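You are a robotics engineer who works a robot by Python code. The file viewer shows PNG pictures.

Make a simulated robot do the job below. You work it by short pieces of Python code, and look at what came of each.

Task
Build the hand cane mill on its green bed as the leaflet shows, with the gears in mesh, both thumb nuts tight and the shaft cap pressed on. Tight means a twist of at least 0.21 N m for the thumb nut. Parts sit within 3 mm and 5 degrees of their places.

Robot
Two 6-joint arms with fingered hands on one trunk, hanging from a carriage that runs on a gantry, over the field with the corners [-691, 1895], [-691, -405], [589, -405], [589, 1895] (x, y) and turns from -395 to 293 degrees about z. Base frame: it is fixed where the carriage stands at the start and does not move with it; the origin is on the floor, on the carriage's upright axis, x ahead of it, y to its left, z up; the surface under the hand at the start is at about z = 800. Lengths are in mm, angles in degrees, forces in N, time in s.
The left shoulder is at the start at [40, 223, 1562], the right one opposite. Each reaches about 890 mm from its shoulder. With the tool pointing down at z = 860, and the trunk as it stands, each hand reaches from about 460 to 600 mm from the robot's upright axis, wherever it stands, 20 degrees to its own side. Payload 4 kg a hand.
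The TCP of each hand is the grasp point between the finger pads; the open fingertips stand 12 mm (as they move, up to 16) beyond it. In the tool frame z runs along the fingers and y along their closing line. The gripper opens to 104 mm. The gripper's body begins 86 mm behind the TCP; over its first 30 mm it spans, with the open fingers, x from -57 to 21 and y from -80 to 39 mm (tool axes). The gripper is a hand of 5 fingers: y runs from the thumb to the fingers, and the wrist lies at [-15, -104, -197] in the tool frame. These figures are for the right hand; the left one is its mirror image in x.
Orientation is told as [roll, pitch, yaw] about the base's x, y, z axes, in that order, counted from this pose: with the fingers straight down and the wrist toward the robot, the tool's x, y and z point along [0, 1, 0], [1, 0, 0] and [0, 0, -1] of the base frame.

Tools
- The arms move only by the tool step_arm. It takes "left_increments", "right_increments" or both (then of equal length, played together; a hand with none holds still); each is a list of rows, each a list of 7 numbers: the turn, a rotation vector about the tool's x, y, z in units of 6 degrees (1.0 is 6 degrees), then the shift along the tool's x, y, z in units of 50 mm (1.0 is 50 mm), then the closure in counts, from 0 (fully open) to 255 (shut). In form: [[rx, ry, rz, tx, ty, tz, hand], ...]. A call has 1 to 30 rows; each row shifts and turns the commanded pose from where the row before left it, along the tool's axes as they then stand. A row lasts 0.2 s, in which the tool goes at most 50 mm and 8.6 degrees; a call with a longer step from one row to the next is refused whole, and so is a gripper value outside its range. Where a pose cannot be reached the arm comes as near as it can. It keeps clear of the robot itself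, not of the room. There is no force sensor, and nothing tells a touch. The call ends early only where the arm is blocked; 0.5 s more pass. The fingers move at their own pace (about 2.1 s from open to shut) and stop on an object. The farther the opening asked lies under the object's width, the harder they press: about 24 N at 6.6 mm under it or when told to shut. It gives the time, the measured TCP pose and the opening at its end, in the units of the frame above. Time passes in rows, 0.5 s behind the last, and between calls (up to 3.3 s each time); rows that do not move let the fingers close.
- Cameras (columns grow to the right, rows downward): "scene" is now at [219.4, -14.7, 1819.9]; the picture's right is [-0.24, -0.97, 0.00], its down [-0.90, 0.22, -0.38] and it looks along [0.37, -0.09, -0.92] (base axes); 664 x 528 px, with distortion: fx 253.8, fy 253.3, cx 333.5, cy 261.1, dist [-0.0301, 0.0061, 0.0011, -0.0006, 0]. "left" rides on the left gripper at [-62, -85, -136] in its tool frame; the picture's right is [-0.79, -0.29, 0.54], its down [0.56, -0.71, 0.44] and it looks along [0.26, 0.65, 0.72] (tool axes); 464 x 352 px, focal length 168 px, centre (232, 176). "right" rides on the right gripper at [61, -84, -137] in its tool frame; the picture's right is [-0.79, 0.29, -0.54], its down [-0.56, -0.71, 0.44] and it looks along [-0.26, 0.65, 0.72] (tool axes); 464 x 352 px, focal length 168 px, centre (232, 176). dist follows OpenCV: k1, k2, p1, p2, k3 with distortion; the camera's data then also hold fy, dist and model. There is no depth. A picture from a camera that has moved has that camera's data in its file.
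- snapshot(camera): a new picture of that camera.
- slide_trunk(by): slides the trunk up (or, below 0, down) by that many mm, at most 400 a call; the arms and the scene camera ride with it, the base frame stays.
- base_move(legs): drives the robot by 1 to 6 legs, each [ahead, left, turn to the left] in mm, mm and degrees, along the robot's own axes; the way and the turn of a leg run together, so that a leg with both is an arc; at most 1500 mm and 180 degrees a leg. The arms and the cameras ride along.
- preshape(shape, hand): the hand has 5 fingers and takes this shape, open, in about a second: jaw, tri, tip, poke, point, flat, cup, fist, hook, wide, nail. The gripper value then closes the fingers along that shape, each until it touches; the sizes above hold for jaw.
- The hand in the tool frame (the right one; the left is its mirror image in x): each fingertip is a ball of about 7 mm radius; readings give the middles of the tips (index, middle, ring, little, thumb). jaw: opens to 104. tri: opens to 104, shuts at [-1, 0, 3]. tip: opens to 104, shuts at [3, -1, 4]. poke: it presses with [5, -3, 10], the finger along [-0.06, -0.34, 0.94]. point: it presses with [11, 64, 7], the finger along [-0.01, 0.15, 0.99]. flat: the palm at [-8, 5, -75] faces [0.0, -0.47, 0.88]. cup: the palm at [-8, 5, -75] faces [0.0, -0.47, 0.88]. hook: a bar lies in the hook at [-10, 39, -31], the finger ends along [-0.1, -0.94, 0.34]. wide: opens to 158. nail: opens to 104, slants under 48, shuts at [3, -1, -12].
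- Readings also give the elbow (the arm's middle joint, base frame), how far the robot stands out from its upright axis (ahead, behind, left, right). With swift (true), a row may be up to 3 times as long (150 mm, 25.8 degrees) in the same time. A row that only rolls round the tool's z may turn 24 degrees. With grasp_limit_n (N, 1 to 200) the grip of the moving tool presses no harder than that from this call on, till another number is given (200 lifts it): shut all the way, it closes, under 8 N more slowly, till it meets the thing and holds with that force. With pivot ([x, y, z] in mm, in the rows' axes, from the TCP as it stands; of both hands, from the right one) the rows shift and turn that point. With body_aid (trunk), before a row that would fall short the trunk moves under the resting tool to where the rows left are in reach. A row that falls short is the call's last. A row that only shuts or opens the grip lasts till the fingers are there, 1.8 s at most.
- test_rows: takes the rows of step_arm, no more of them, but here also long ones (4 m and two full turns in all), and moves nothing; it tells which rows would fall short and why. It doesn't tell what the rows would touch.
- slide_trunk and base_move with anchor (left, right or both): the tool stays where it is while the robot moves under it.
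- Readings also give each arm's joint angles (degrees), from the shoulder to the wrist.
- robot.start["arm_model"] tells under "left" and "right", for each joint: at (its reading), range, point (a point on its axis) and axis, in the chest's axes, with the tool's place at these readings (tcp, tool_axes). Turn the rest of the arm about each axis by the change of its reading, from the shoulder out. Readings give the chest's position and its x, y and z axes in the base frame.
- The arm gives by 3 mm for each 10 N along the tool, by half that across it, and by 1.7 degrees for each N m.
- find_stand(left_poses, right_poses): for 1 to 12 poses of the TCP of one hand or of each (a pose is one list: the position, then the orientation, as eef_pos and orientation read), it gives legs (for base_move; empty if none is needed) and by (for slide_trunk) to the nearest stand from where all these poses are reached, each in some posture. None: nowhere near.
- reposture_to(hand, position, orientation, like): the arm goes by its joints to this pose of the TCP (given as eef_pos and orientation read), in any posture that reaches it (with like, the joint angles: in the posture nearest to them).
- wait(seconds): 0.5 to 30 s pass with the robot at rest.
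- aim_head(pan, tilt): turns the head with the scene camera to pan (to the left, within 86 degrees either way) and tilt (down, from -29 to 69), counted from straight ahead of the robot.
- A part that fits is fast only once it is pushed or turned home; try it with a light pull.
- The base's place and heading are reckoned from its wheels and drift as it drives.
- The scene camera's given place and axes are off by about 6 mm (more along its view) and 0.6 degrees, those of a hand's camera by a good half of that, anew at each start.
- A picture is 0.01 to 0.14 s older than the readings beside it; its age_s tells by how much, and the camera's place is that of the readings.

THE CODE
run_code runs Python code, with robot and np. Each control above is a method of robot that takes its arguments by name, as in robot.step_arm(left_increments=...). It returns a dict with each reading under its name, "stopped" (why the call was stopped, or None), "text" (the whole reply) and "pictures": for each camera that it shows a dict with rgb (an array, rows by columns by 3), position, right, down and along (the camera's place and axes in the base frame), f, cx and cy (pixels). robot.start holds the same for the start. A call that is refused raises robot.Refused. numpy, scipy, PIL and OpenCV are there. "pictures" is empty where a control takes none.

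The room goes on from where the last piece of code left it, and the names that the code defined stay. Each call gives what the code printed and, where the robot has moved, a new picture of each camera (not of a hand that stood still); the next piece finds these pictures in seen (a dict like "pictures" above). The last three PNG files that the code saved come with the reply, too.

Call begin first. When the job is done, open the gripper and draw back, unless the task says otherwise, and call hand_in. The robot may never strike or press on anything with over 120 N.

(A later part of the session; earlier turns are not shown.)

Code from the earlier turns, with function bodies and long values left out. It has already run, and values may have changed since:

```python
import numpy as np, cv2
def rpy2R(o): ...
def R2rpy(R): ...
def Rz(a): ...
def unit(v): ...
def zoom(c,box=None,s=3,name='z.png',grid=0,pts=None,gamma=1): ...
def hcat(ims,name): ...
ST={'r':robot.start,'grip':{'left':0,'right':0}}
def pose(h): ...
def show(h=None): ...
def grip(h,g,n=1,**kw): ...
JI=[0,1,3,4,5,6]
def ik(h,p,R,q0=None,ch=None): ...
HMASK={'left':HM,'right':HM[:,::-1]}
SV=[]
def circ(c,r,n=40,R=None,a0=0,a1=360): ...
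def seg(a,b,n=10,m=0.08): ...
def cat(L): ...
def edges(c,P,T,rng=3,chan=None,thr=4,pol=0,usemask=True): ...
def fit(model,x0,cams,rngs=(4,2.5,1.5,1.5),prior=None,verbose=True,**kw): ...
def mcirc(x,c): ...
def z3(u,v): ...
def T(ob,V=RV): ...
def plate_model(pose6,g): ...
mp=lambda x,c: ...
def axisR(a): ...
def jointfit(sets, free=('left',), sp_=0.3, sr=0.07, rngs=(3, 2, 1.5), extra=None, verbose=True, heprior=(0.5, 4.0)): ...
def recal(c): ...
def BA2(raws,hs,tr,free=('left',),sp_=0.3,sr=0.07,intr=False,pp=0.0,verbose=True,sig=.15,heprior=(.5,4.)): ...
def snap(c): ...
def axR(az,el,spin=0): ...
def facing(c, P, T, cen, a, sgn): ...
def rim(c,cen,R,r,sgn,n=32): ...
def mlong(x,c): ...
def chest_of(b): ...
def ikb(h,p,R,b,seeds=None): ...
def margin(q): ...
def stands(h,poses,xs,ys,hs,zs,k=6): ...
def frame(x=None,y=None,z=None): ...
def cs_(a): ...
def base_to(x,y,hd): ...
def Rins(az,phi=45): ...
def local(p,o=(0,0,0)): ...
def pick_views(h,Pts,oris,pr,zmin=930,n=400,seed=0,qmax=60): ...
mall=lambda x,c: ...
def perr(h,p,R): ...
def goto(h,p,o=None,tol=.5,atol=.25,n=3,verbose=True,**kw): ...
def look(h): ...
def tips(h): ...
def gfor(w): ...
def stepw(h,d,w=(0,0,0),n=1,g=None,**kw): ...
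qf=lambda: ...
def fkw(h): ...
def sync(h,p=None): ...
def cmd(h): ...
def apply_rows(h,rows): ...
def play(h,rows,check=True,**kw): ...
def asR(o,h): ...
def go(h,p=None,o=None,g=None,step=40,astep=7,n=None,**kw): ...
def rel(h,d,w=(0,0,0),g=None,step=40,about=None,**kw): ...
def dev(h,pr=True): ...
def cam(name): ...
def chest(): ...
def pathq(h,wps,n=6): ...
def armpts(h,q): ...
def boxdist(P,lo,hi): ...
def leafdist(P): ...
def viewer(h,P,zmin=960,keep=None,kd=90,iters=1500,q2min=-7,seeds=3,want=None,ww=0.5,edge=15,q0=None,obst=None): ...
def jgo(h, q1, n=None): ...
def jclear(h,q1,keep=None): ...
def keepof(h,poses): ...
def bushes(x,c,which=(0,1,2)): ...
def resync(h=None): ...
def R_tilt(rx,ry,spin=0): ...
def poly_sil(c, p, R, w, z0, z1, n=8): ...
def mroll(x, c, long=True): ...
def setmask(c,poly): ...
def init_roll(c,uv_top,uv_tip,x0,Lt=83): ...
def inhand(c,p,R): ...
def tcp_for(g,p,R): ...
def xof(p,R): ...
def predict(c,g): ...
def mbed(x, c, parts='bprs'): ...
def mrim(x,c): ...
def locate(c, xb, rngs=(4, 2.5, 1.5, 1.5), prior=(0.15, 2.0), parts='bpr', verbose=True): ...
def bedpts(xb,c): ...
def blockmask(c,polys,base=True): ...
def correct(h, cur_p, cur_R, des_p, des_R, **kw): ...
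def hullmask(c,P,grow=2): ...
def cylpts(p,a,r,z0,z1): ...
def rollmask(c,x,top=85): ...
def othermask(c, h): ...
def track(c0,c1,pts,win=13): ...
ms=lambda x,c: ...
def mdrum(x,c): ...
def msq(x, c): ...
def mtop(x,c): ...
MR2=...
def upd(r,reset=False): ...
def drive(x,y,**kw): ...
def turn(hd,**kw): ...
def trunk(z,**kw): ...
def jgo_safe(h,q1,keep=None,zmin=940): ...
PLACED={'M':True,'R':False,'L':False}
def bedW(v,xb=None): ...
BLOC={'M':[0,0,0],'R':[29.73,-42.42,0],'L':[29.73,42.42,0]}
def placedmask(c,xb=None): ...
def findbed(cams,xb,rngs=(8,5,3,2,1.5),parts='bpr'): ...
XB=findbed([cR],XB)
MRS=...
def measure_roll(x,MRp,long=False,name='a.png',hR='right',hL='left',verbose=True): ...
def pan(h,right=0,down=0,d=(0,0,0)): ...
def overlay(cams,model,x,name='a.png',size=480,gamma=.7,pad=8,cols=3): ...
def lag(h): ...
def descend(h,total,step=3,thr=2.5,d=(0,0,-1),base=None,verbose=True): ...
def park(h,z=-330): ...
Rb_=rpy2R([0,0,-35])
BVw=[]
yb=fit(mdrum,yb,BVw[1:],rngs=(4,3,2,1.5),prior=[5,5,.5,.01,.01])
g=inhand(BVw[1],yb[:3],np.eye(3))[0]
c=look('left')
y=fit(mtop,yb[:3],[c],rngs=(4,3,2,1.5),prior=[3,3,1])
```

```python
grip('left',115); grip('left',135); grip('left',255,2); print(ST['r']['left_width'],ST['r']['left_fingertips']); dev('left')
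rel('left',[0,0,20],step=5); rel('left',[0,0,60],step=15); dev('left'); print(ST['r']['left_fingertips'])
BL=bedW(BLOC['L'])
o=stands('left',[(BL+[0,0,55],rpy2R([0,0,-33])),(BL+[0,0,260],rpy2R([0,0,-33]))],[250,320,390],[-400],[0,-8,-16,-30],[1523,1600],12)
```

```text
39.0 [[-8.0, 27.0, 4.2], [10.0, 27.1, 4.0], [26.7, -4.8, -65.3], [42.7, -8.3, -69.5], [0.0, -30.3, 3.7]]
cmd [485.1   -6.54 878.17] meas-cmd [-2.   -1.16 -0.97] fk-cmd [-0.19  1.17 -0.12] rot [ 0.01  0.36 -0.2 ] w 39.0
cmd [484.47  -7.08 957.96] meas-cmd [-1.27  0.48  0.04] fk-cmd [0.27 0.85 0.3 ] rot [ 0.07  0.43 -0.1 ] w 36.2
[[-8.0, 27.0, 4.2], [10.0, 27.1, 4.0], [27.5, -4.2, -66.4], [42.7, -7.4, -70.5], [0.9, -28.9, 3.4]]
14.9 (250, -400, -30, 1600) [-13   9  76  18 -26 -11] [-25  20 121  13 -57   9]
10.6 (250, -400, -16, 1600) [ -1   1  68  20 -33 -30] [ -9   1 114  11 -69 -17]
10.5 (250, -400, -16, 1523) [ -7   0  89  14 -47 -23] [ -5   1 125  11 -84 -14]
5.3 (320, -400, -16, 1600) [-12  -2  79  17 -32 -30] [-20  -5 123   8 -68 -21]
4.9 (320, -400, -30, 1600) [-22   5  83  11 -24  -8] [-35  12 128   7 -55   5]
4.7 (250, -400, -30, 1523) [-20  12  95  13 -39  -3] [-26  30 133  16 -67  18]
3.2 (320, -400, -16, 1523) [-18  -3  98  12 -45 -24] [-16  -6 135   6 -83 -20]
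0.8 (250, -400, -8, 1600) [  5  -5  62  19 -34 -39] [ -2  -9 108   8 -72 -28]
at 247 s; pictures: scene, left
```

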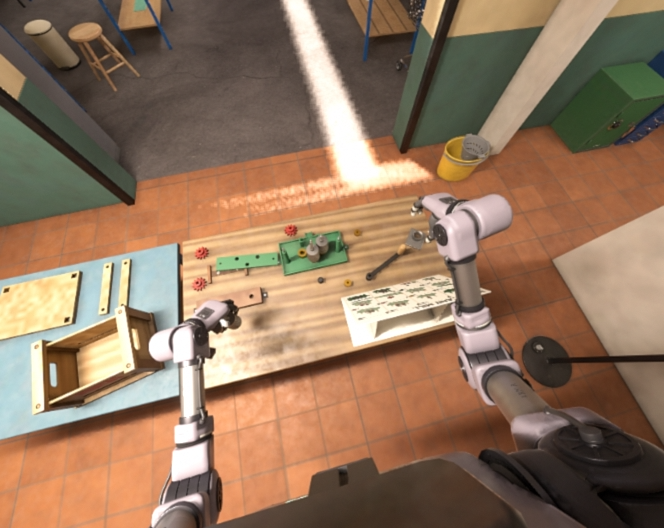

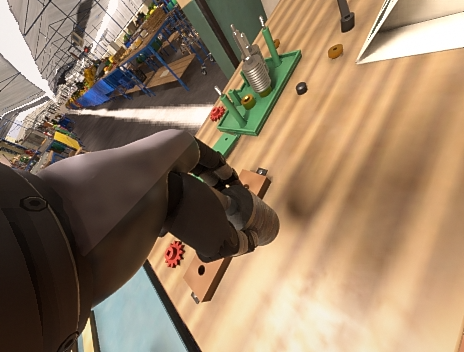

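```python
go('left',[484,-7,1050],[0,0,-20],step=20,astep=4); trunk(1560); turn(-14); drive(300,-398); show()
cL=look('left'); cR=cam('right'); cL['mask']=HMASK['left']|hullmask(cL,cylpts(cL['tcp'][0],np.array([0,0,1.]),26,-80,15))
XB=findbed([cL],XB); overlay([cL,cR],lambda x,c:(bedpts(x,c),None),XB,size=600)
BL=bedW(BLOC['L']); K=keepof('left',[(np.r_[BL[:2],z],rpy2R([0,0,-33])) for z in(890,1000,1100)])
OBST=[([330,250,800],[680,620,960]),([645,-460,800],[800,-190,950]),([680,-335,800],[705,-312,992]),([615,-700,800],[655,-660,892])]
vw=viewer('right',[BL,BL+[0,0,130],bedW([100,130,0]),bedW([60,-60,0])],zmin=890,keep=K,want=[-.45,.9,-.35],ww=.8)
```

```text
left [782.2, -224.5, 1086.8] [-0.4, 0.2, -34.4] w 35.9 tri q [-7.7, 12.8, 0.0, 117.1, 22.6, -73.1, -14.0] elb [395.3, -115.5, 1223.2]
right [701.3, -847.3, 1228.7] [-0.1, -0.1, -13.9] w 75.8 tri q [11.1, 18.9, 0.0, 120.2, 16.9, -92.8, 9.3] elb [347.4, -753.4, 1240.8]
base [296.6, -399.9, -13.9] chest [299.8, -398.6, 1557.5] t 252.7
bed [ 692.22 -323.57  836.84    0.04] n [28, 55, 66] med 0.14
0.11 [ 34.  -6.  38.  38. -56.  11.] [ 843.1  -584.26  973.29] [ 48.18  26.12 -13.73] cam [ 813.77 -640.33 1133.11]
0.1 [ 40.  -3.  30.  41. -60.  22.] [ 837.62 -617.66  980.28] [ 50.42  38.82 -20.24] cam [ 832.12 -686.76 1137.58]
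0.09 [ 35.  -5.  20.  87. -52.  16.] [ 847.46 -507.11 1006.51] [101.91  47.08  -8.13] cam [ 792.86 -647.44 1089.41]
at 253 s; pictures: scene, right, left, a.png
```

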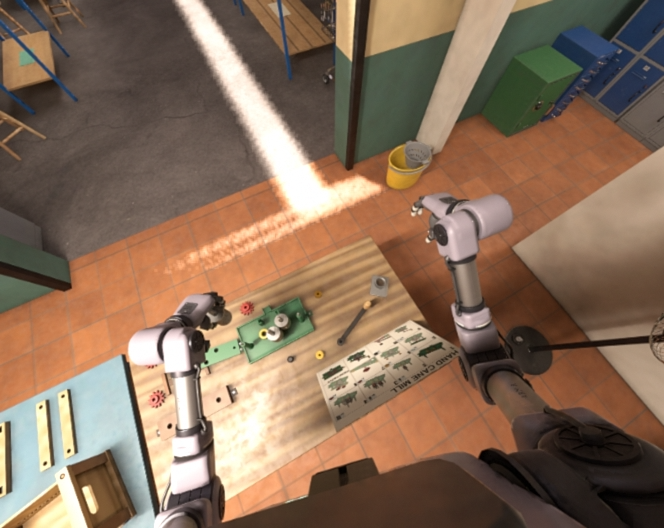

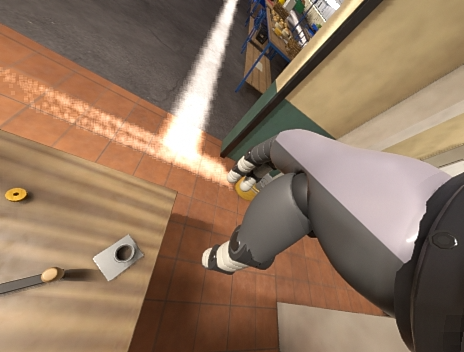

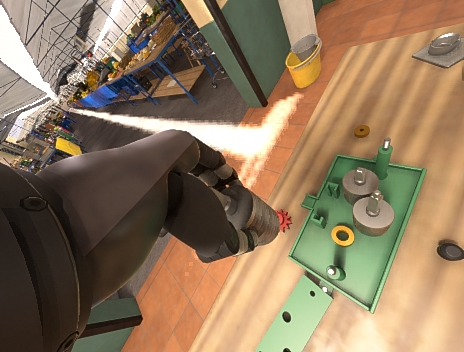

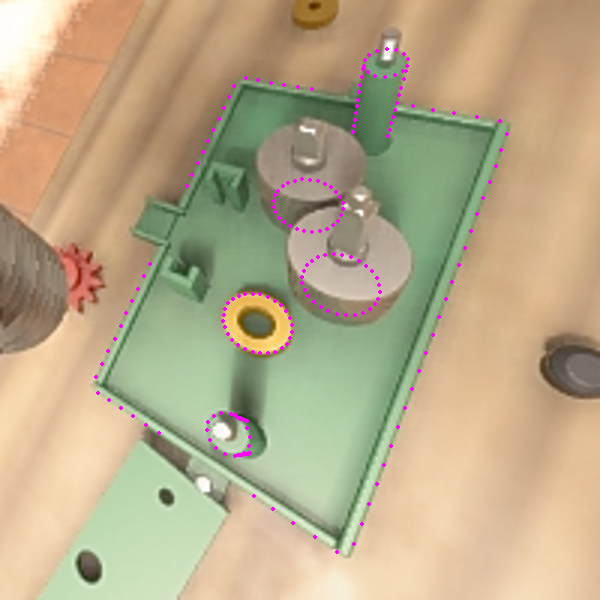

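```python
jgo_safe('right',vw[0][1],keepof('left',[cmd('left')]),zmin=885)
out=unit(np.r_[BL[:2]-XB[:2],0]); Rg=rpy2R([0,0,-33])
go('left',np.r_[BL[:2],1060]+out*8,Rg,step=20); go('left',np.r_[BL[:2],952]+out*8,Rg,step=15); dev('left')
x,cRb,cLb=measure_roll(np.r_[pose('left')[0]+Rg@[.5,0,-12],0,0,14,24.35,68,5.27],MRS,hR='left',hL='right'); print(BL)
```

```text
min hand z, arm z, leaf(hand,arm), other, boxes [ 893.31 1086.41  284.59  176.34  269.77  807.2   107.54  231.21  128.28]
cmd [ 726.51 -274.58  952.  ] meas-cmd [-1.01 -1.82  0.2 ] fk-cmd [-1.06 -2.05 -1.14] rot [ 0.14  0.03 -0.1 ] w 36.2
locate left rot [-0.13  0.18 -0.06] shift [0.66 2.5  0.61] n [11, 60, 42] med 0.14
locate right rot [ 0.09 -0.    0.07] shift [-1.79  3.54  2.08] n [9, 33, 31] med 0.14
fit [ 724.88 -274.71  965.69    0.18    1.33   16.99   24.35   68.      5.27] sd [0.11 0.1  0.14 0.14 0.12 2.94 0.01 0.01 0.01] n [59, 42] med 0.22
stub end [ 722.76 -274.42  874.71]
[ 721.92 -281.14  836.84]
at 262 s; pictures: scene, right, left, a.png
```

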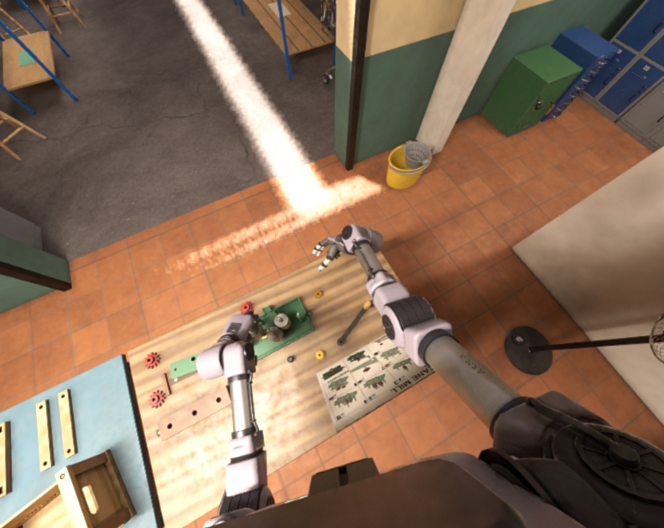

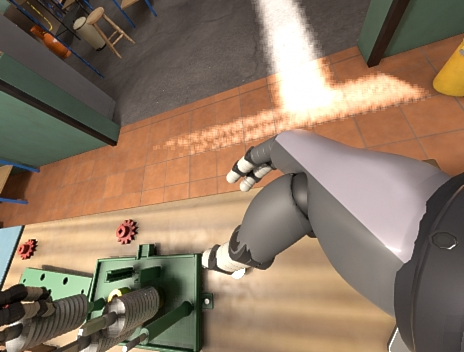

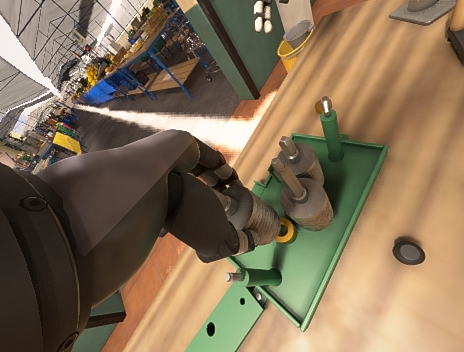

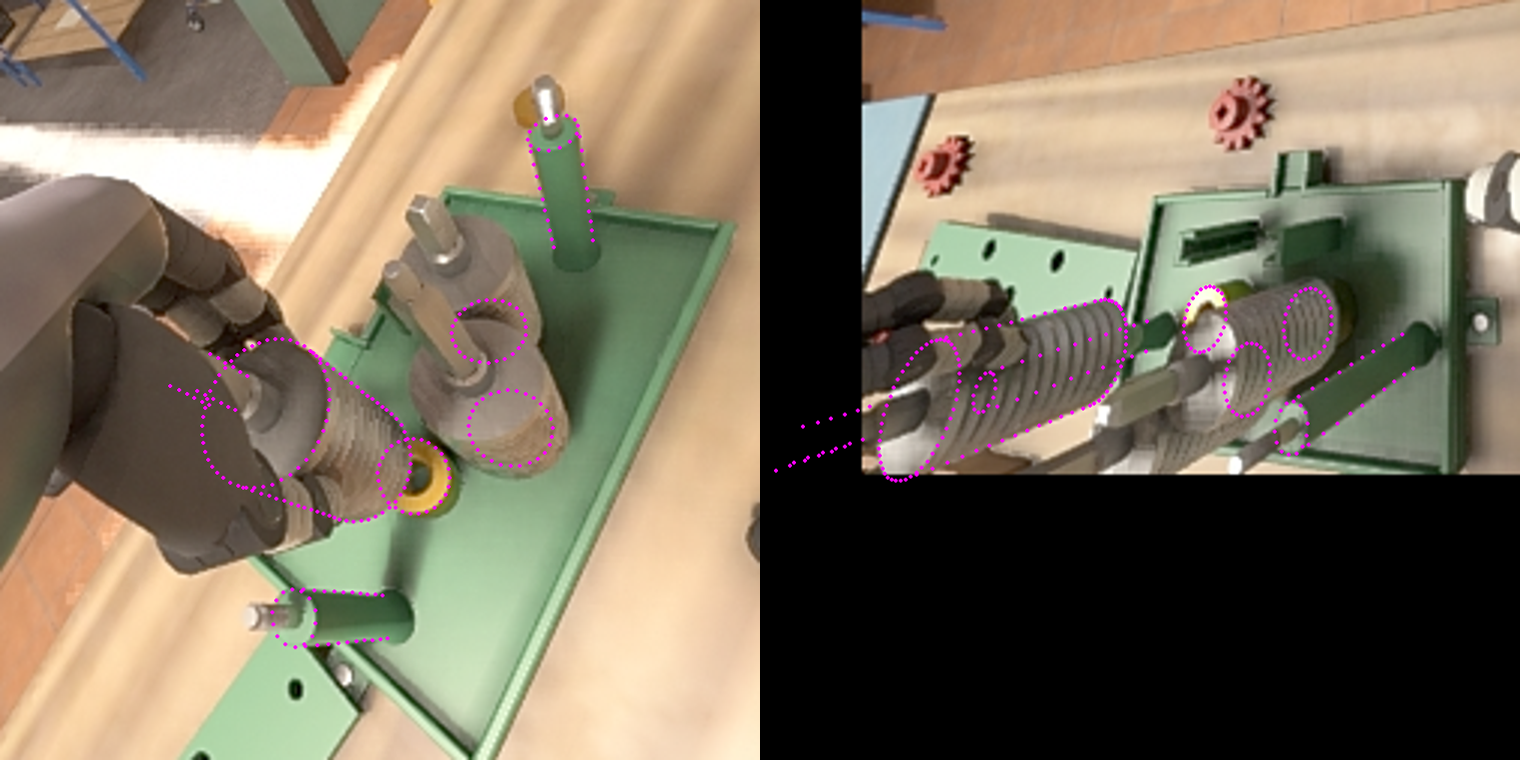

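```python
pan('right',-4,6)
des=BL+[0,0,96]
correct('left',x[:3],R_tilt(*x[3:6]),des+[0,0,12]+out*1,Rz(x[5]),step=6); rel('left',[0,0,-12]-out*1,step=6); dev('left')
x,cRb,cLb=measure_roll(np.r_[des,0,0,x[5:]],MRS,hR='left',hL='right'); print(BL)
```

```text
cmd [ 723.87 -281.06  919.2 ] meas-cmd [-0.27 -1.54 -0.4 ] fk-cmd [-0.57 -1.2  -0.49] rot [-0.06  0.06 -0.1 ] w 36.2
locate left rot [-0.14  0.37 -0.13] shift [0.29 2.16 1.33] n [0, 64, 40] med 0.29
locate right rot [0.22 0.01 0.29] shift [-3.49  3.88  2.16] n [8, 25, 44] med 0.18
fit [ 722.59 -280.51  932.29   -0.07    0.49   17.75   24.35   68.      5.27] sd [0.13 0.09 0.16 0.14 0.15 2.   0.01 0.01 0.01] n [55, 40] med 0.25
stub end [ 721.8  -280.62  841.3 ]
[ 721.92 -281.14  836.84]
at 266 s; pictures: scene, right, left, a.png
```

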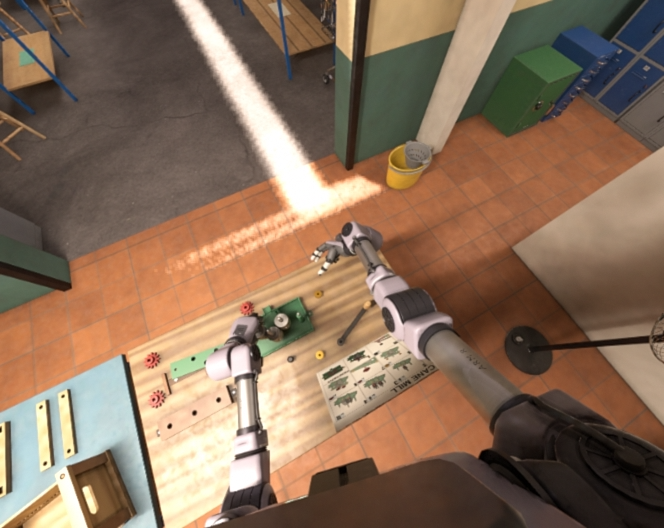

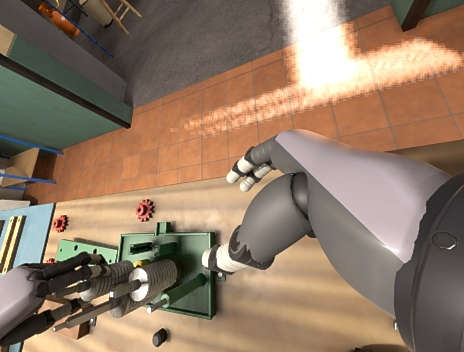

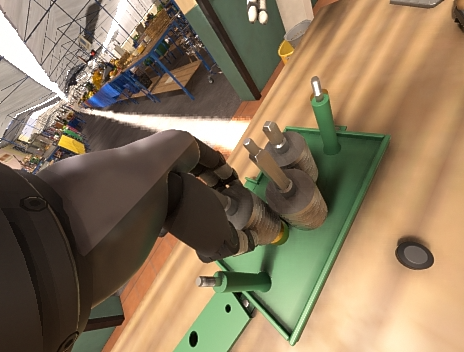

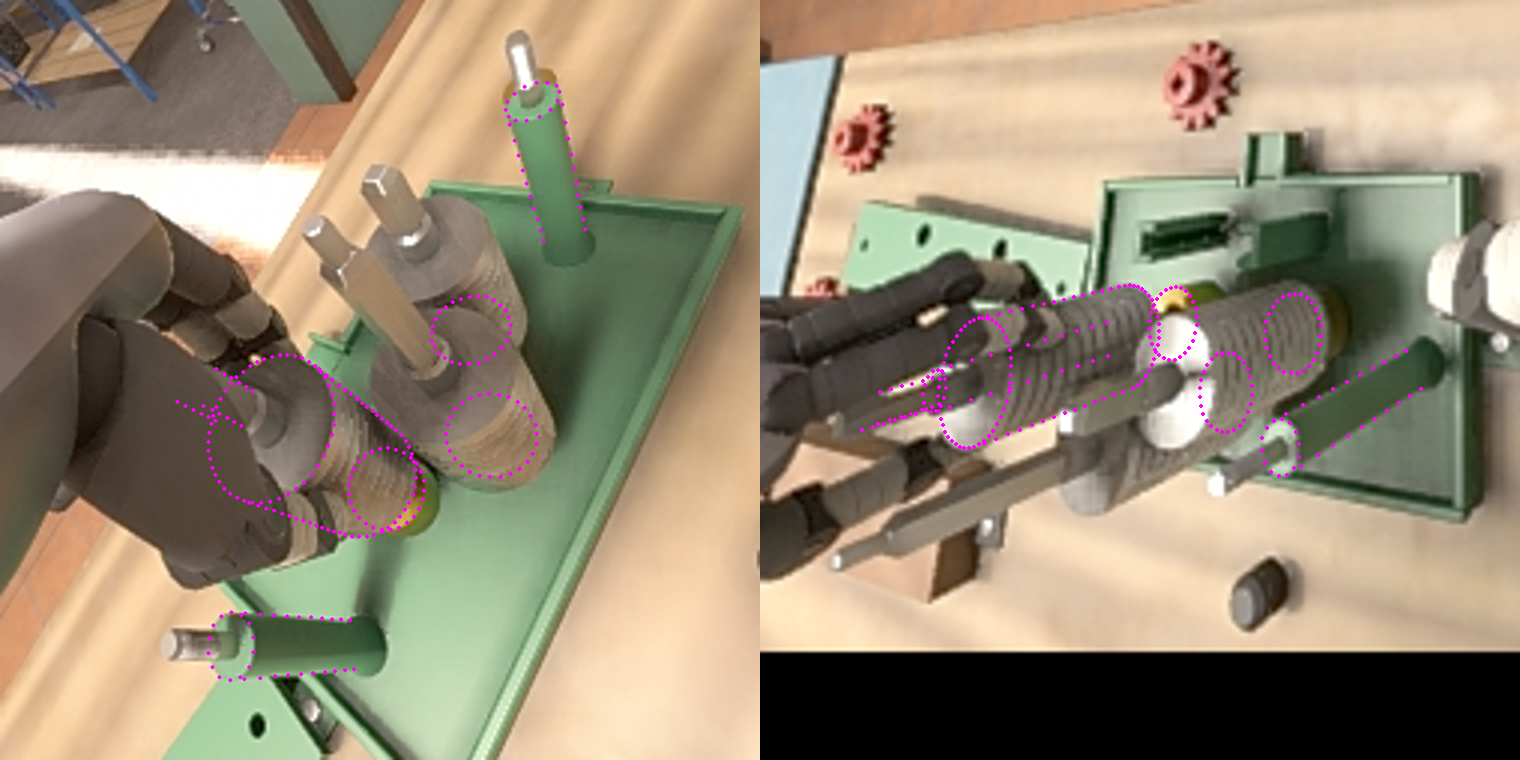

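```python
s,e=descend('left',33,3,2.5)
if s-e>23:
    rel('left',[0,0,max(0,e-.5)]); grip('left',115); grip('left',75); rel('left',[0,0,60],step=12); rel('left',[0,0,70],step=30); PLACED['L']=True
    cL=look('left'); cR=cam('right')
    def mall3(x,c):
        return cat([mroll(np.r_[bedW(BLOC[k])+[0,0,69],0,0,s_,24.35,68,5.27,3.5],c,k=='M') for k,s_ in(('M',81),('R',4),('L',17))])
    overlay([locate(dict(cL,mask=HMASK['left']|placedmask(cL)),XB),locate(dict(cR,mask=HMASK['right']|placedmask(cR)),XB,rngs=(5,4,2.5,1.5))],mall3,None,size=700)
```

```text
descend (travel, held back) [(3, -0.3), (6, 0.8), (9, -0.0), (12, 0.3), (15, 0.0), (18, -0.4), (21, -0.2), (24, -0.6), (27, 1.0), (30, 3.0)] lateral [-0.05 -0.28  0.  ] cmd [ 724.03 -281.1   889.34]
locate left rot [-0.01  0.14  0.03] shift [1.1  1.34 1.06] n [0, 40, 51] med 0.19
locate right rot [ 0.06 -0.16  0.24] shift [-2.46  3.12  0.62] n [0, 24, 43] med 0.15
at 277 s; pictures: scene, left, a.png
```

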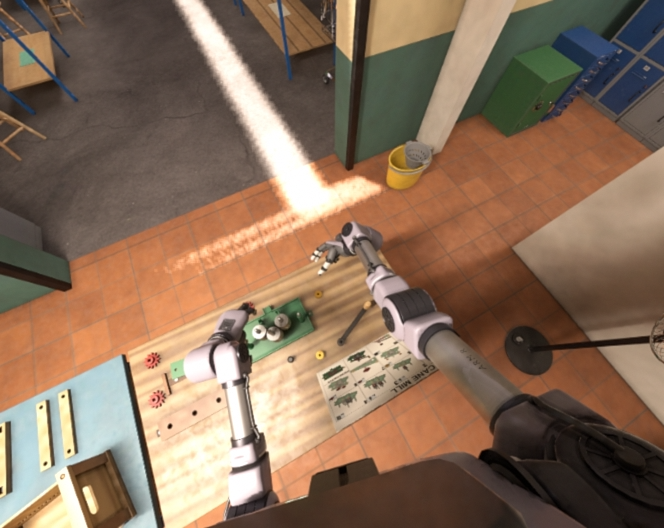

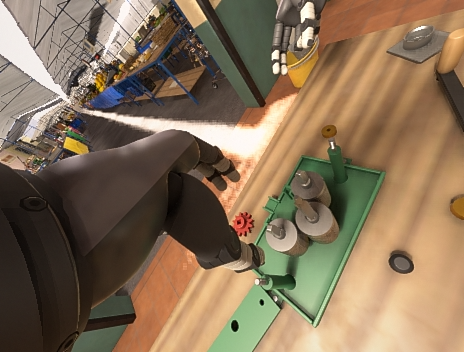

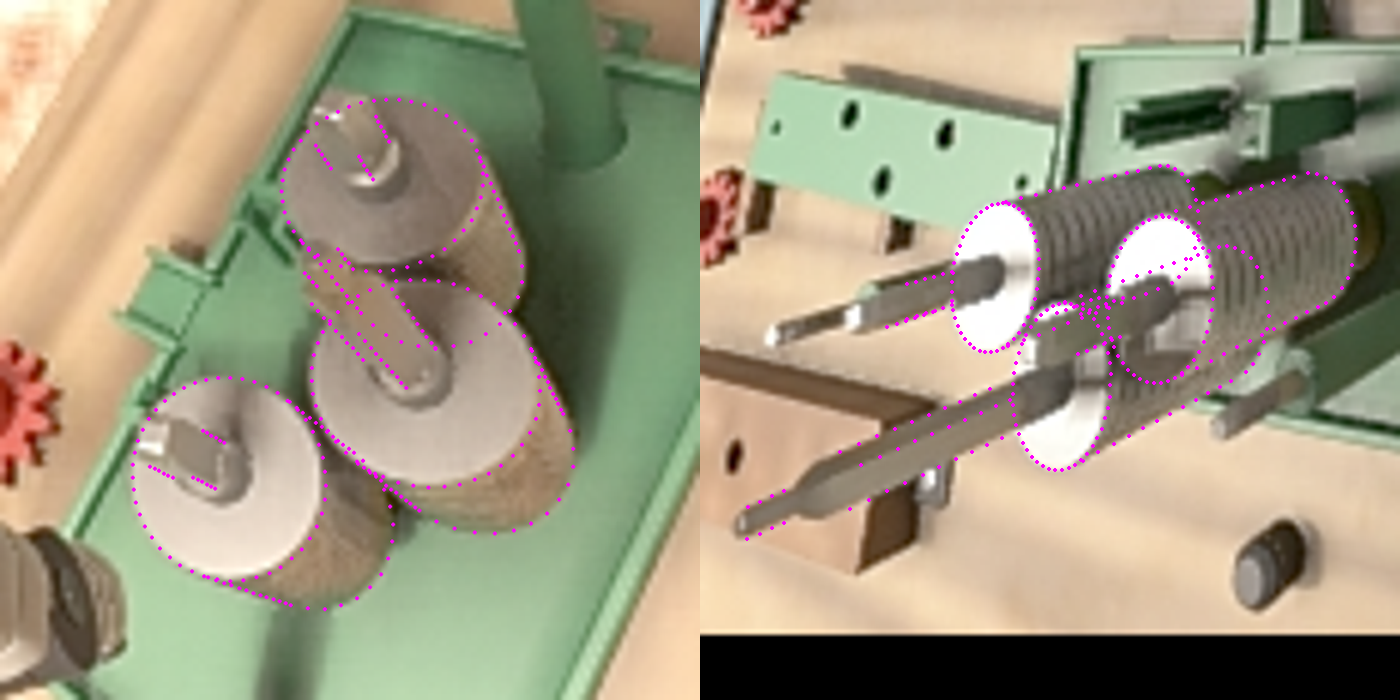

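```python
# feed plate frame: origin = ring axis on the plate's front face; x = normal (ring side), z = toward top edge
def Rfeed_flat(az_top): 
    c,s=cs_(az_top); return frame(x=[0,0,1],z=[c,s,0])
def Gfeed(sign,phi):
    c,s=cs_(phi); return frame(y=[0,sign,0],z=[-c,0,-s])   # tool axes in plate frame
pf=np.array([692,-786,815.]); pi_=np.array([780,-323,880.])
SEED=[[5,10,0,60,-40,-70,90],[10,20,0,70,60,-60,-60],[10,10,0,80,0,-50,0],[5,10,0,60,-40,-70,150],[5,10,0,60,40,-70,-150]]
def stands2(h,poses,bs,k=6):
    out=[]
    for b in bs:
        c,C=chest_of(b); okb=True
        for p,R in poses:
            w=C.T@(p+R@[-15 if h=='right' else 15,-104,-197]-c); w[1]*=(-1 if h=='right' else 1); d=np.linalg.norm(w-[40,223,0])
            if d>700 or d<250 or w[1]<80: okb=False
        if not okb: continue
        best=None
        for q0 in SEED:
            m=1e3; qs=[]; q=q0
            for p,R in poses:
                q,e=ik(h,p,R,q,(c,C)); qs.append(q); m=min(m,margin(q) if (e<1 and q[5]<0) else -1)
                if m<0: break
            if m>0 and (best is None or m>best[0]): best=(round(m,1),b,qs)
            if best: break
        if best: out.append(best)
    out.sort(key=lambda a:-a[0])
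    for o in out[:k]: print(o[0],o[1],*[np.round(q[JI]).astype(int) for q in o[2]])
    return out
import itertools
for h,sg in(('right',1),('left',-1)):
    Rt=Rfeed_flat(-37)@Gfeed(sg,30); print(h,'pick',R2rpy(Rt))
    stands2(h,[(pf,Rt),(pf+[0,0,120],Rt)],list(itertools.product([380,480,585],[-400],[0,-20,-40,-60,-90],[1400,1480,1560])),4)
    Rt=Gfeed(sg,30); print('insert')
    stands2(h,[(pi_,Rt),(pi_+[0,0,100],Rt)],list(itertools.product([500,585],[-400,-300,-100,0,100],[45,30,15,0,-30,-45,-60,-90],[1400,1480,1560])),5)
```

```text
right pick [ -30.    0. -127.]
4.1 (585, -400, -20, 1560) [ 13  -2  27 -29 -81 114] [  -3   -3   74  -32 -108   98]
insert
22.6 (500, -300, 45, 1560) [  1  17  45  83 -88 -64] [-17  25  86  92 -87 -40]
22.4 (500, -400, 45, 1480) [ -5  12  77  79 -89 -38] [-13  18 103  84 -90 -20]
19.4 (500, -400, 45, 1560) [ 11   9  37  76 -84 -62] [ -7  13  83  80 -89 -34]
19.3 (500, -400, 45, 1400) [-12  17  99  83 -90 -23] [-16  26 119  91 -87  -6]
15.3 (585, -400, 45, 1480) [-16   5  88  72 -87 -37] [-23   8 113  74 -91 -20]
left pick [30.  0. 53.]
insert
31.1 (500, 100, -90, 1480) [  3  26  60 105 -57 -33] [ -9  34  90 101 -49 -10]
26.9 (585, 100, -90, 1480) [ -2  17  72  92 -51 -25] [-11  21  99  81 -49   0]
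25.7 (500, 100, -90, 1400) [ -7  32  85 101 -50 -14] [-14  44 106 100 -42   5]
23.7 (585, 100, -90, 1400) [ -9  20  95  83 -49  -5] [-14  27 114  75 -49  17]
23.5 (500, -300, -45, 1560) [  5  13  44  79 -87 -62] [-13  20  86  86 -88 -37]
at 277 s; pictures: none, as the robot has not moved
```

```python
rel('left',[0,30,100]); park('left'); rel('right',[0,0,120]); park('right')
turn(-20); drive(583,-398); show()
Rt=Rfeed_flat(-37)@Gfeed(1,30)
pathq('right',[([800,-850,1050],[0,0,-70]),(pf+[20,-15,120],rpy2R([-15,0,-127])),(pf+[0,0,50],Rt),(pf,Rt)],3)
```

```text
left [1166.8, -248.2, 1228.6] [-0.3, -0.2, -19.8] w 70.3 tri q [11.3, 18.8, 0.0, 120.0, 16.9, -92.8, 9.5] elb [819.4, -126.4, 1245.9]
right [935.8, -887.6, 1228.7] [0.2, 0.0, -20.0] w 75.7 tri q [11.6, 19.2, 0.0, 119.8, 17.5, -92.9, 9.4] elb [591.7, -757.6, 1246.9]
base [584.6, -392.9, -19.8] chest [581.5, -396.9, 1558.2] t 286.7
[  0  12 121   0 -86  21] 0.0 | [ -9   5 118 -16 -78  35] 0.0 | [-16   1 111 -28 -72  54] 0.0 | 
[-14  -4 102 -39 -80  70] 0.0 | [-11  -5  92 -41 -89  87] 0.0 | [ -7  -4  81 -35 -99 105] 0.0 | 
[ -4  -4  73 -33 -98 105] 0.0 | [ -1  -3  64 -31 -97 105] 0.0 | [  4  -3  53 -29 -95 106] 0.0 | 
[  6  -3  46 -29 -92 108] 0.0 | [  9  -2  38 -29 -87 110] 0.0 | [ 13  -2  27 -29 -81 113] 0.0 |
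at 287 s; pictures: scene, right, left
```

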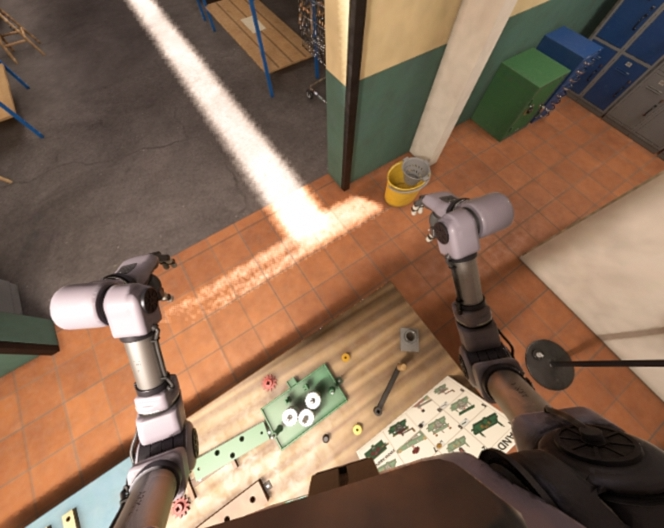

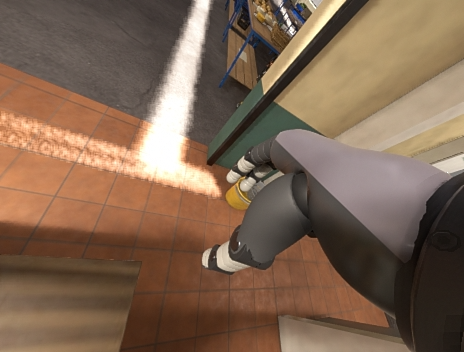

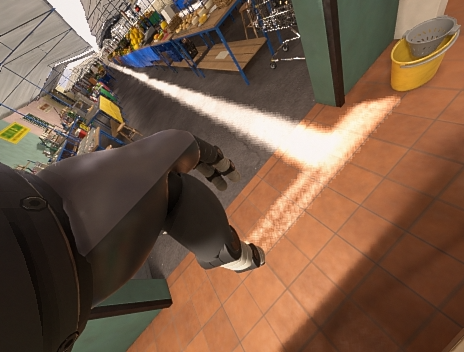

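```python
FV=[]
go('right',[800,-850,1050],[0,0,-70])
for p,R in [([700,-870,980],rpy2R([0,0,-90])),(pf+[20,-15,120],rpy2R([-15,0,-127])),(pf+[0,0,60],Rt)]:
    go('right',p,R,step=25); FV.append(look('right'))
show('right')
def mfeed_(p,R,g,c,ring=True):
    hw,tp_,bt,ro,ri,hr=g; W=lambda v:p+R@np.array(v,float); Rr=R@frame(x=[0,1,0],z=[1,0,0])
    M=[seg(W([0,-hw,tp_]),W([0,hw,tp_]),14),seg(W([0,-hw,-bt]),W([0,hw,-bt]),12,.12),seg(W([0,hw,-bt+5]),W([0,hw,tp_]),14),seg(W([0,-hw,-bt+5]),W([0,-hw,tp_]),14)]
    if ring: M+=[circ(W([hr,0,0]),ro,28,Rr),circ(W([hr,0,0]),ri,28,Rr)]
    return cat(M)
mflat=lambda x,c: mfeed_(np.array(x[:3]),Rfeed_flat(x[3]),x[4:],c)
x0=[692.4,-786.5,804,-37,36,34.5,53.5,21,16,19]
overlay(FV+SV[:1],mflat,x0,size=600,cols=2)
```

```text
right [693.1, -787.3, 874.6] [-29.9, 0.2, -127.0] w 75.7 tri q [2.4, -2.6, 0.0, 56.3, -29.4, -97.3, 104.2] elb [589.1, -621.8, 1216.0]
at 294 s; pictures: scene, right, a.png
```

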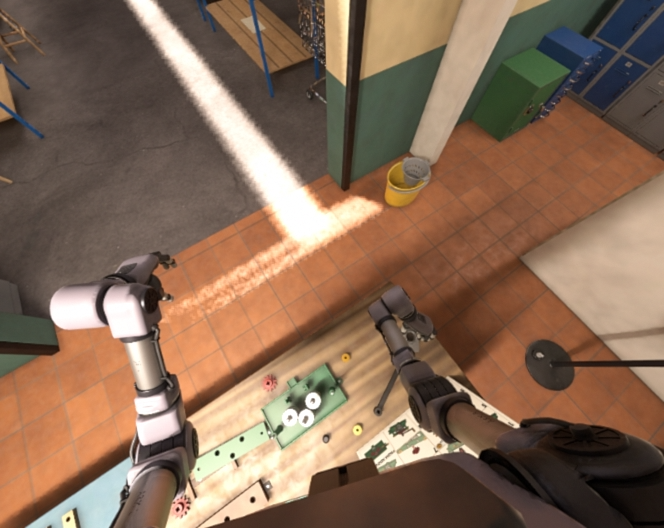

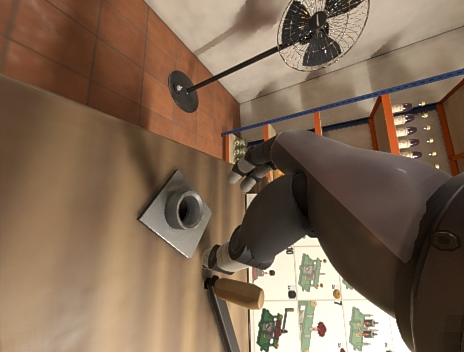

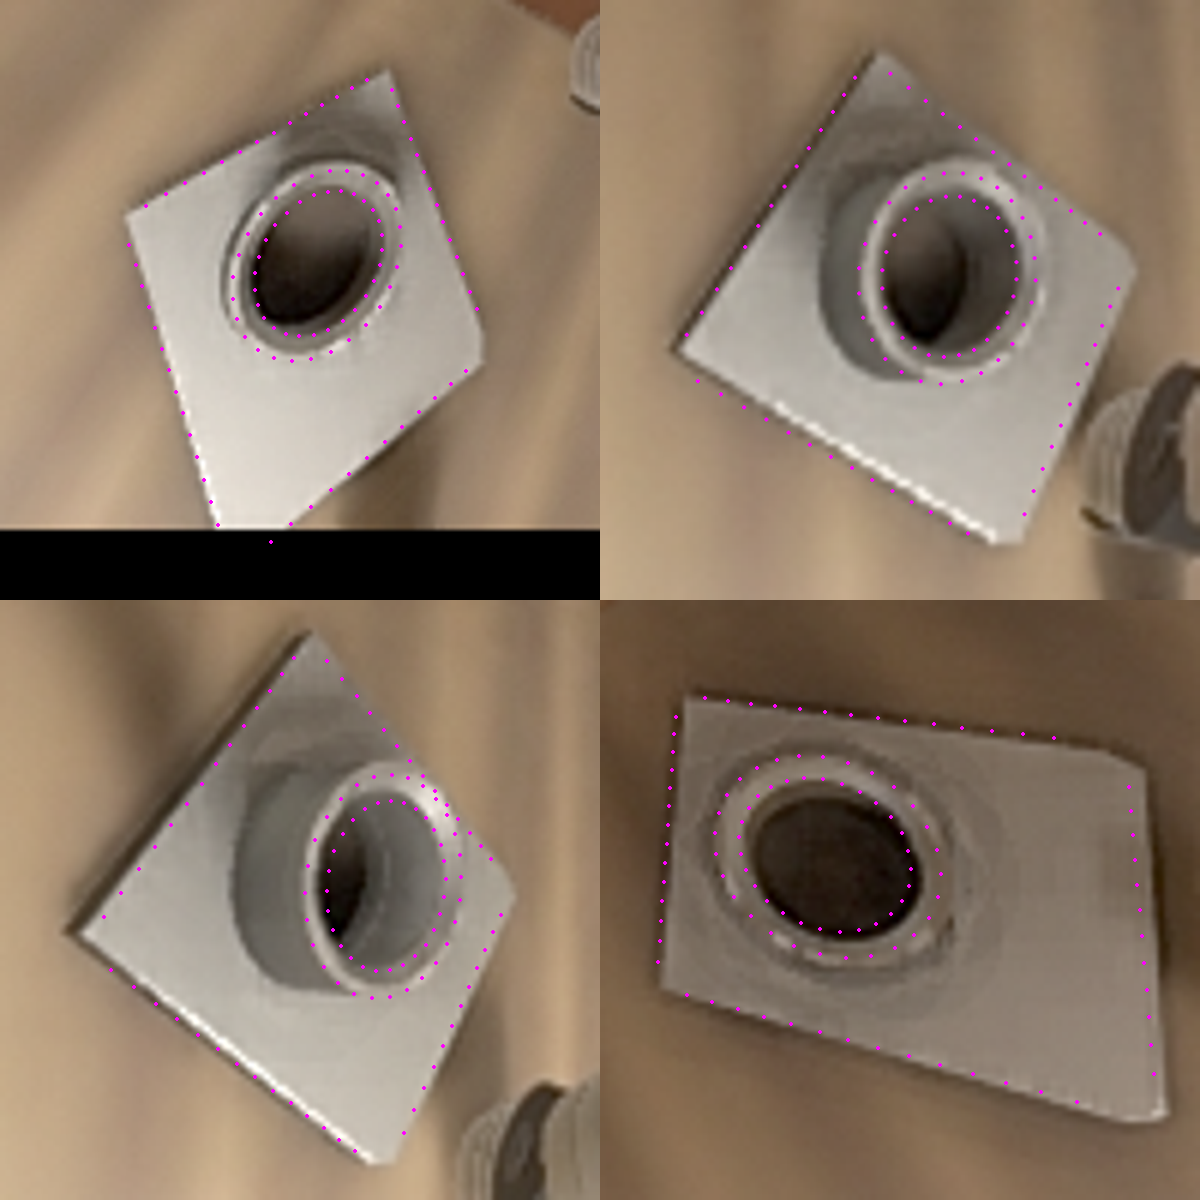

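```python
GRY=dict(chan=[-.3,.3,.8],thr=2)
_,xs5,cs5=jointfit([dict(cams=FV,items=[(mflat,[692.4,-788,804,-37,36,34.5,53.5,22,17,19],[5,5,5,3,2,2,2,2,2,3],GRY)])],free=(),sr=.08,sp_=.6,rngs=(3,2,1.5,1.5))
xf=xs5[0][0]; print(xf); FG=xf[4:]
overlay(cs5[0],mflat,xf,size=500)
c=FV[-1]; y=fit(mflat,xf,[c],rngs=(2,1.5),prior=[3,3,3,2]+[.01]*6,**GRY); print(inhand(c,y[:3],np.eye(3))[0], c['tcp'][0]-c['cmd'][0])
```

```text
med 0.16913744236966774
[[ 0.02  0.01  0.01  0.08 -0.53 -0.25]
 [-0.01 -0.08  0.02 -0.83  0.04 -0.35]
 [-0.    0.02  0.    0.5   0.38  0.99]]
[ 694.13 -788.03  806.64  -38.25   35.66   33.19   55.34   21.21   16.73   17.61]
fit [ 695.85 -788.34  807.31  -38.25   35.66   33.19   55.34   21.21   16.73   17.61] sd [0.21 0.07 0.24 0.16 0.01 0.01 0.01 0.01 0.01 0.01] n [102] med 0.16
[36.78 -0.24 56.65] [ 0.65 -0.52 -0.25]
at 294 s; pictures: a.png
```

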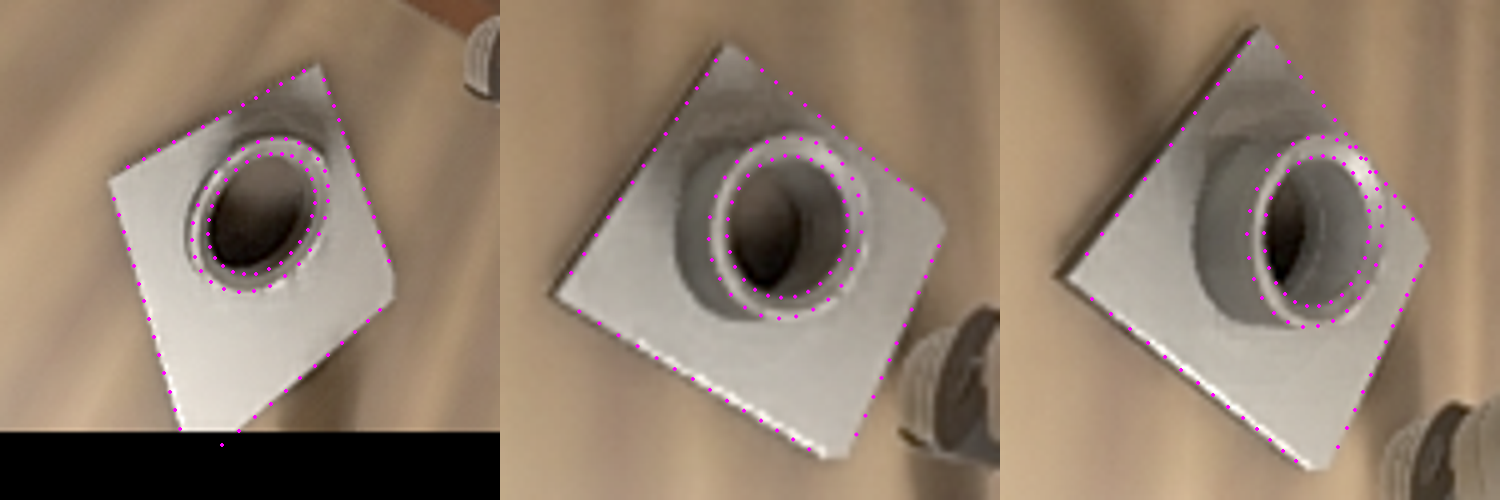

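```python
Rp=Rfeed_flat(xf[3]); Rt=Rp@Gfeed(1,30); P0=np.array([694.6,-788,806.3])
grip('right',gfor(58))
go('right',P0+Rp@[26,0,2.2]-[.6,-.5,0],Rt,step=12); dev('right'); c=look('right')
tp_=lambda c:np.array(ST['r'][c['h']+'_fingertips'])@c['tcp'][1].T+c['tcp'][0]
setmask(c,[[(464,160),(330,130),(280,125),(226,165),(224,190),(255,195),(243,205),(232,236),(203,238),(203,268),(270,275),(330,238),(400,352),(464,352)]])
y=fit(mflat,xf,[c],rngs=(3,2,1.5),prior=[3,3,1,2]+[.01]*6,**GRY); print(Rp.T@(c['tcp'][0]-y[:3]))
zoom(c,(150,140,290,290),6,'a.png',pts=np.r_[mflat(y,c)[0],tp_(c)],gamma=.8)
```

```text
cmd [ 695.73 -788.86  832.3 ] meas-cmd [ 0.87 -0.74  0.4 ] fk-cmd [-0.18 -1.9  -0.08] rot [ 0.3  -0.11  0.15] w 58.6
fit [ 696.53 -788.64  809.11  -38.11   35.66   33.19   55.34   21.21   16.73   17.61] sd [0.26 0.09 0.24 0.22 0.01 0.01 0.01 0.01 0.01 0.01] n [82] med 0.41
[23.56  0.98 -0.39]
at 297 s; pictures: scene, right, a.png
```

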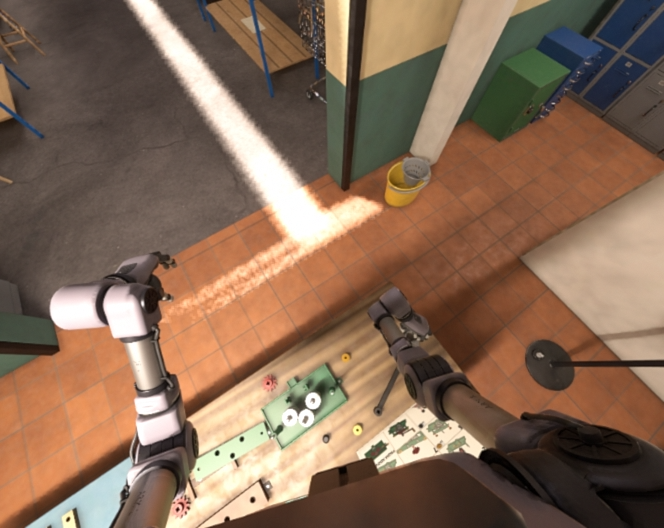

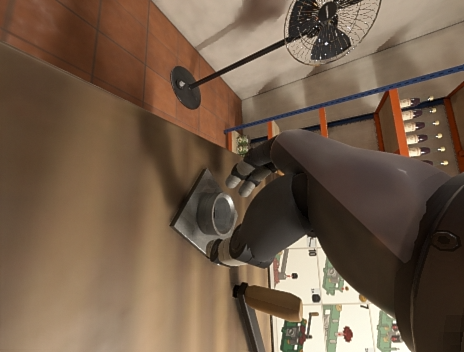

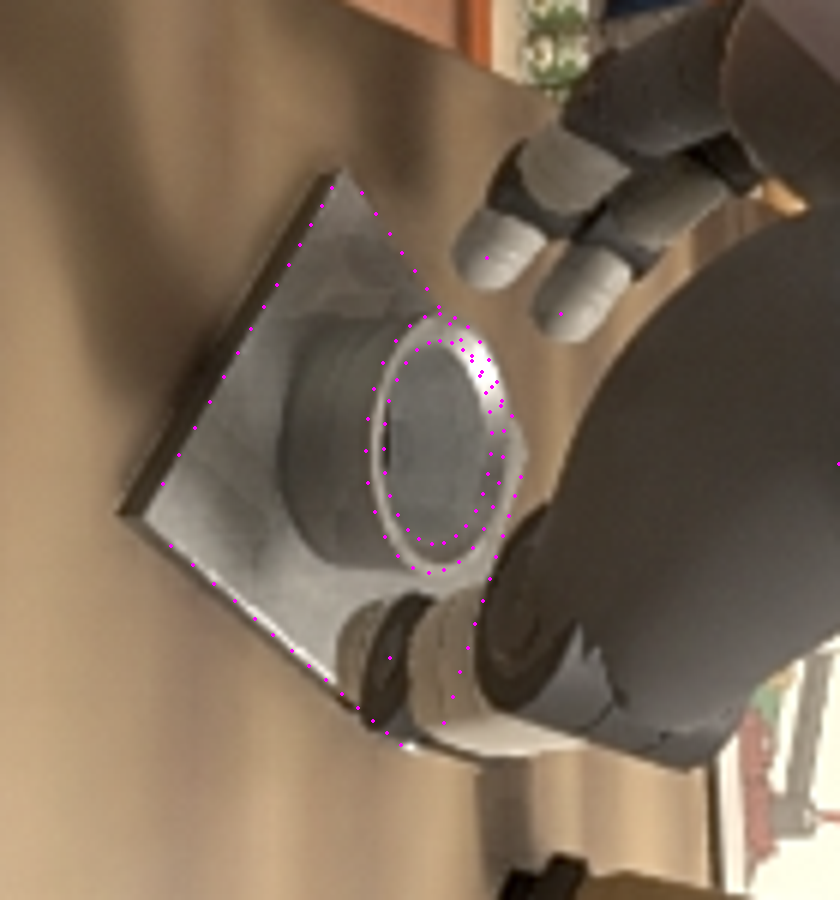

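```python
rel('right',Rp@[0,-.6,1.2]); grip('right',gfor(54)); b=lag('right'); print(ST['r']['right_fingertips'])
for i in range(8):
    rel('right',[0,0,-2]); e=lag('right')-b; T=np.array(ST['r']['right_fingertips']); print(cmd('right')[0][2].round(1),e,T[[0,1,4]].ravel())
    if e[2]>1.6: break
c=look('right'); zoom(c,(150,140,290,290),6,'a.png',pts=np.r_[mflat(xf,c)[0],tp_(c)],gamma=.8)
```

```text
[[8.9, 35.0, 4.4], [-9.6, 34.1, 3.7], [-25.4, -8.6, -55.2], [-42.6, -10.6, -61.7], [-0.4, -33.9, 2.7]]
830.3 [0.99 0.24 0.74] [  9.6  34.4   3.5  -9.6  34.1   3.7  -0.2 -34.6   3.3]
828.3 [1.06 0.22 0.12] [  9.6  34.4   3.5  -9.6  34.1   3.7  -0.2 -34.6   3.3]
826.3 [0.32 0.35 0.68] [  9.6  34.4   3.5  -9.6  34.1   3.7  -0.2 -34.6   3.3]
824.3 [0.76 0.51 0.43] [  9.6  34.4   3.5  -9.6  34.1   3.7  -0.2 -34.6   3.3]
822.3 [1.81 0.22 0.73] [  9.6  34.4   3.5  -9.6  34.1   3.7  -0.2 -34.6   3.3]
820.3 [ 0.42 -0.94  1.62] [  9.1  32.7   4.1  -9.6  34.1   3.7  -0.2 -34.6   3.3]
at 302 s; pictures: scene, right, a.png
```

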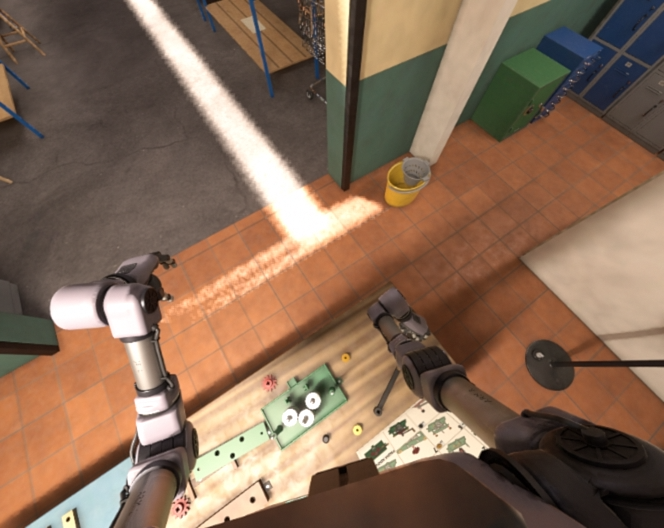

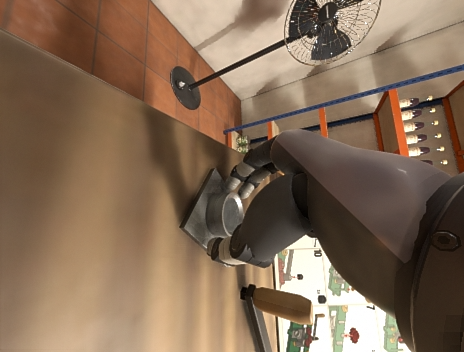

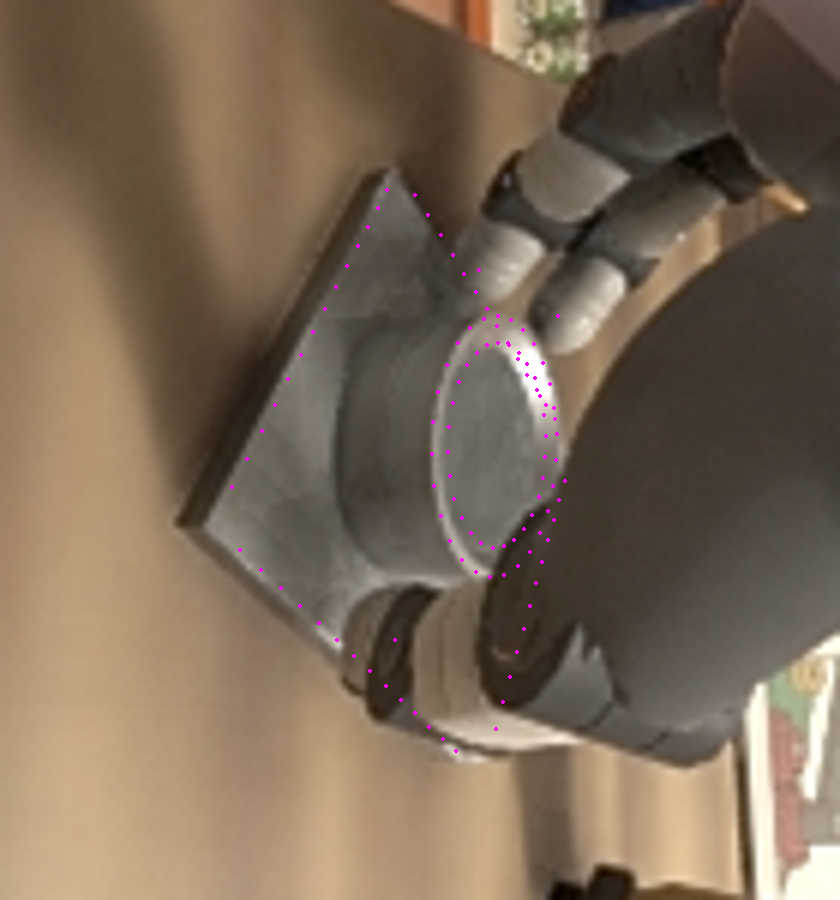

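```python
rel('right',[0,0,.6]); grip('right',255,3,grasp_limit_n=14); print(ST['r']['right_width'],ST['r']['right_fingertips']); dev('right')
c1=look('right')
rel('right',[0,0,24],step=4); dev('right'); print(ST['r']['right_width'],ST['r']['right_fingertips']); c2=look('right')
hcat([zoom(c,(165,140,285,290),6,None,gamma=.8) for c in(c1,c2)],'a.png')
```

```text
38.4 [[8.2, 23.4, 4.0], [-9.9, 25.1, 3.8], [-26.0, -6.9, -55.7], [-42.6, -10.6, -61.7], [-0.2, -30.0, 3.5]]
cmd [ 697.04 -789.13  820.9 ] meas-cmd [-0.14 -0.47  0.  ] fk-cmd [-0.02 -1.82  0.96] rot [0.06 0.08 0.35] w 38.4
cmd [ 697.04 -789.13  844.9 ] meas-cmd [-0.54  0.43 -0.6 ] fk-cmd [-0.5  -0.37  0.38] rot [ 0.1  -0.2   0.15] w 35.3
35.3 [[6.7, 22.0, 4.0], [-9.4, 23.9, 3.1], [-26.9, -4.2, -65.9], [-43.7, -7.5, -71.9], [0.1, -28.2, 2.6]]
at 307 s; pictures: scene, right, a.png
```

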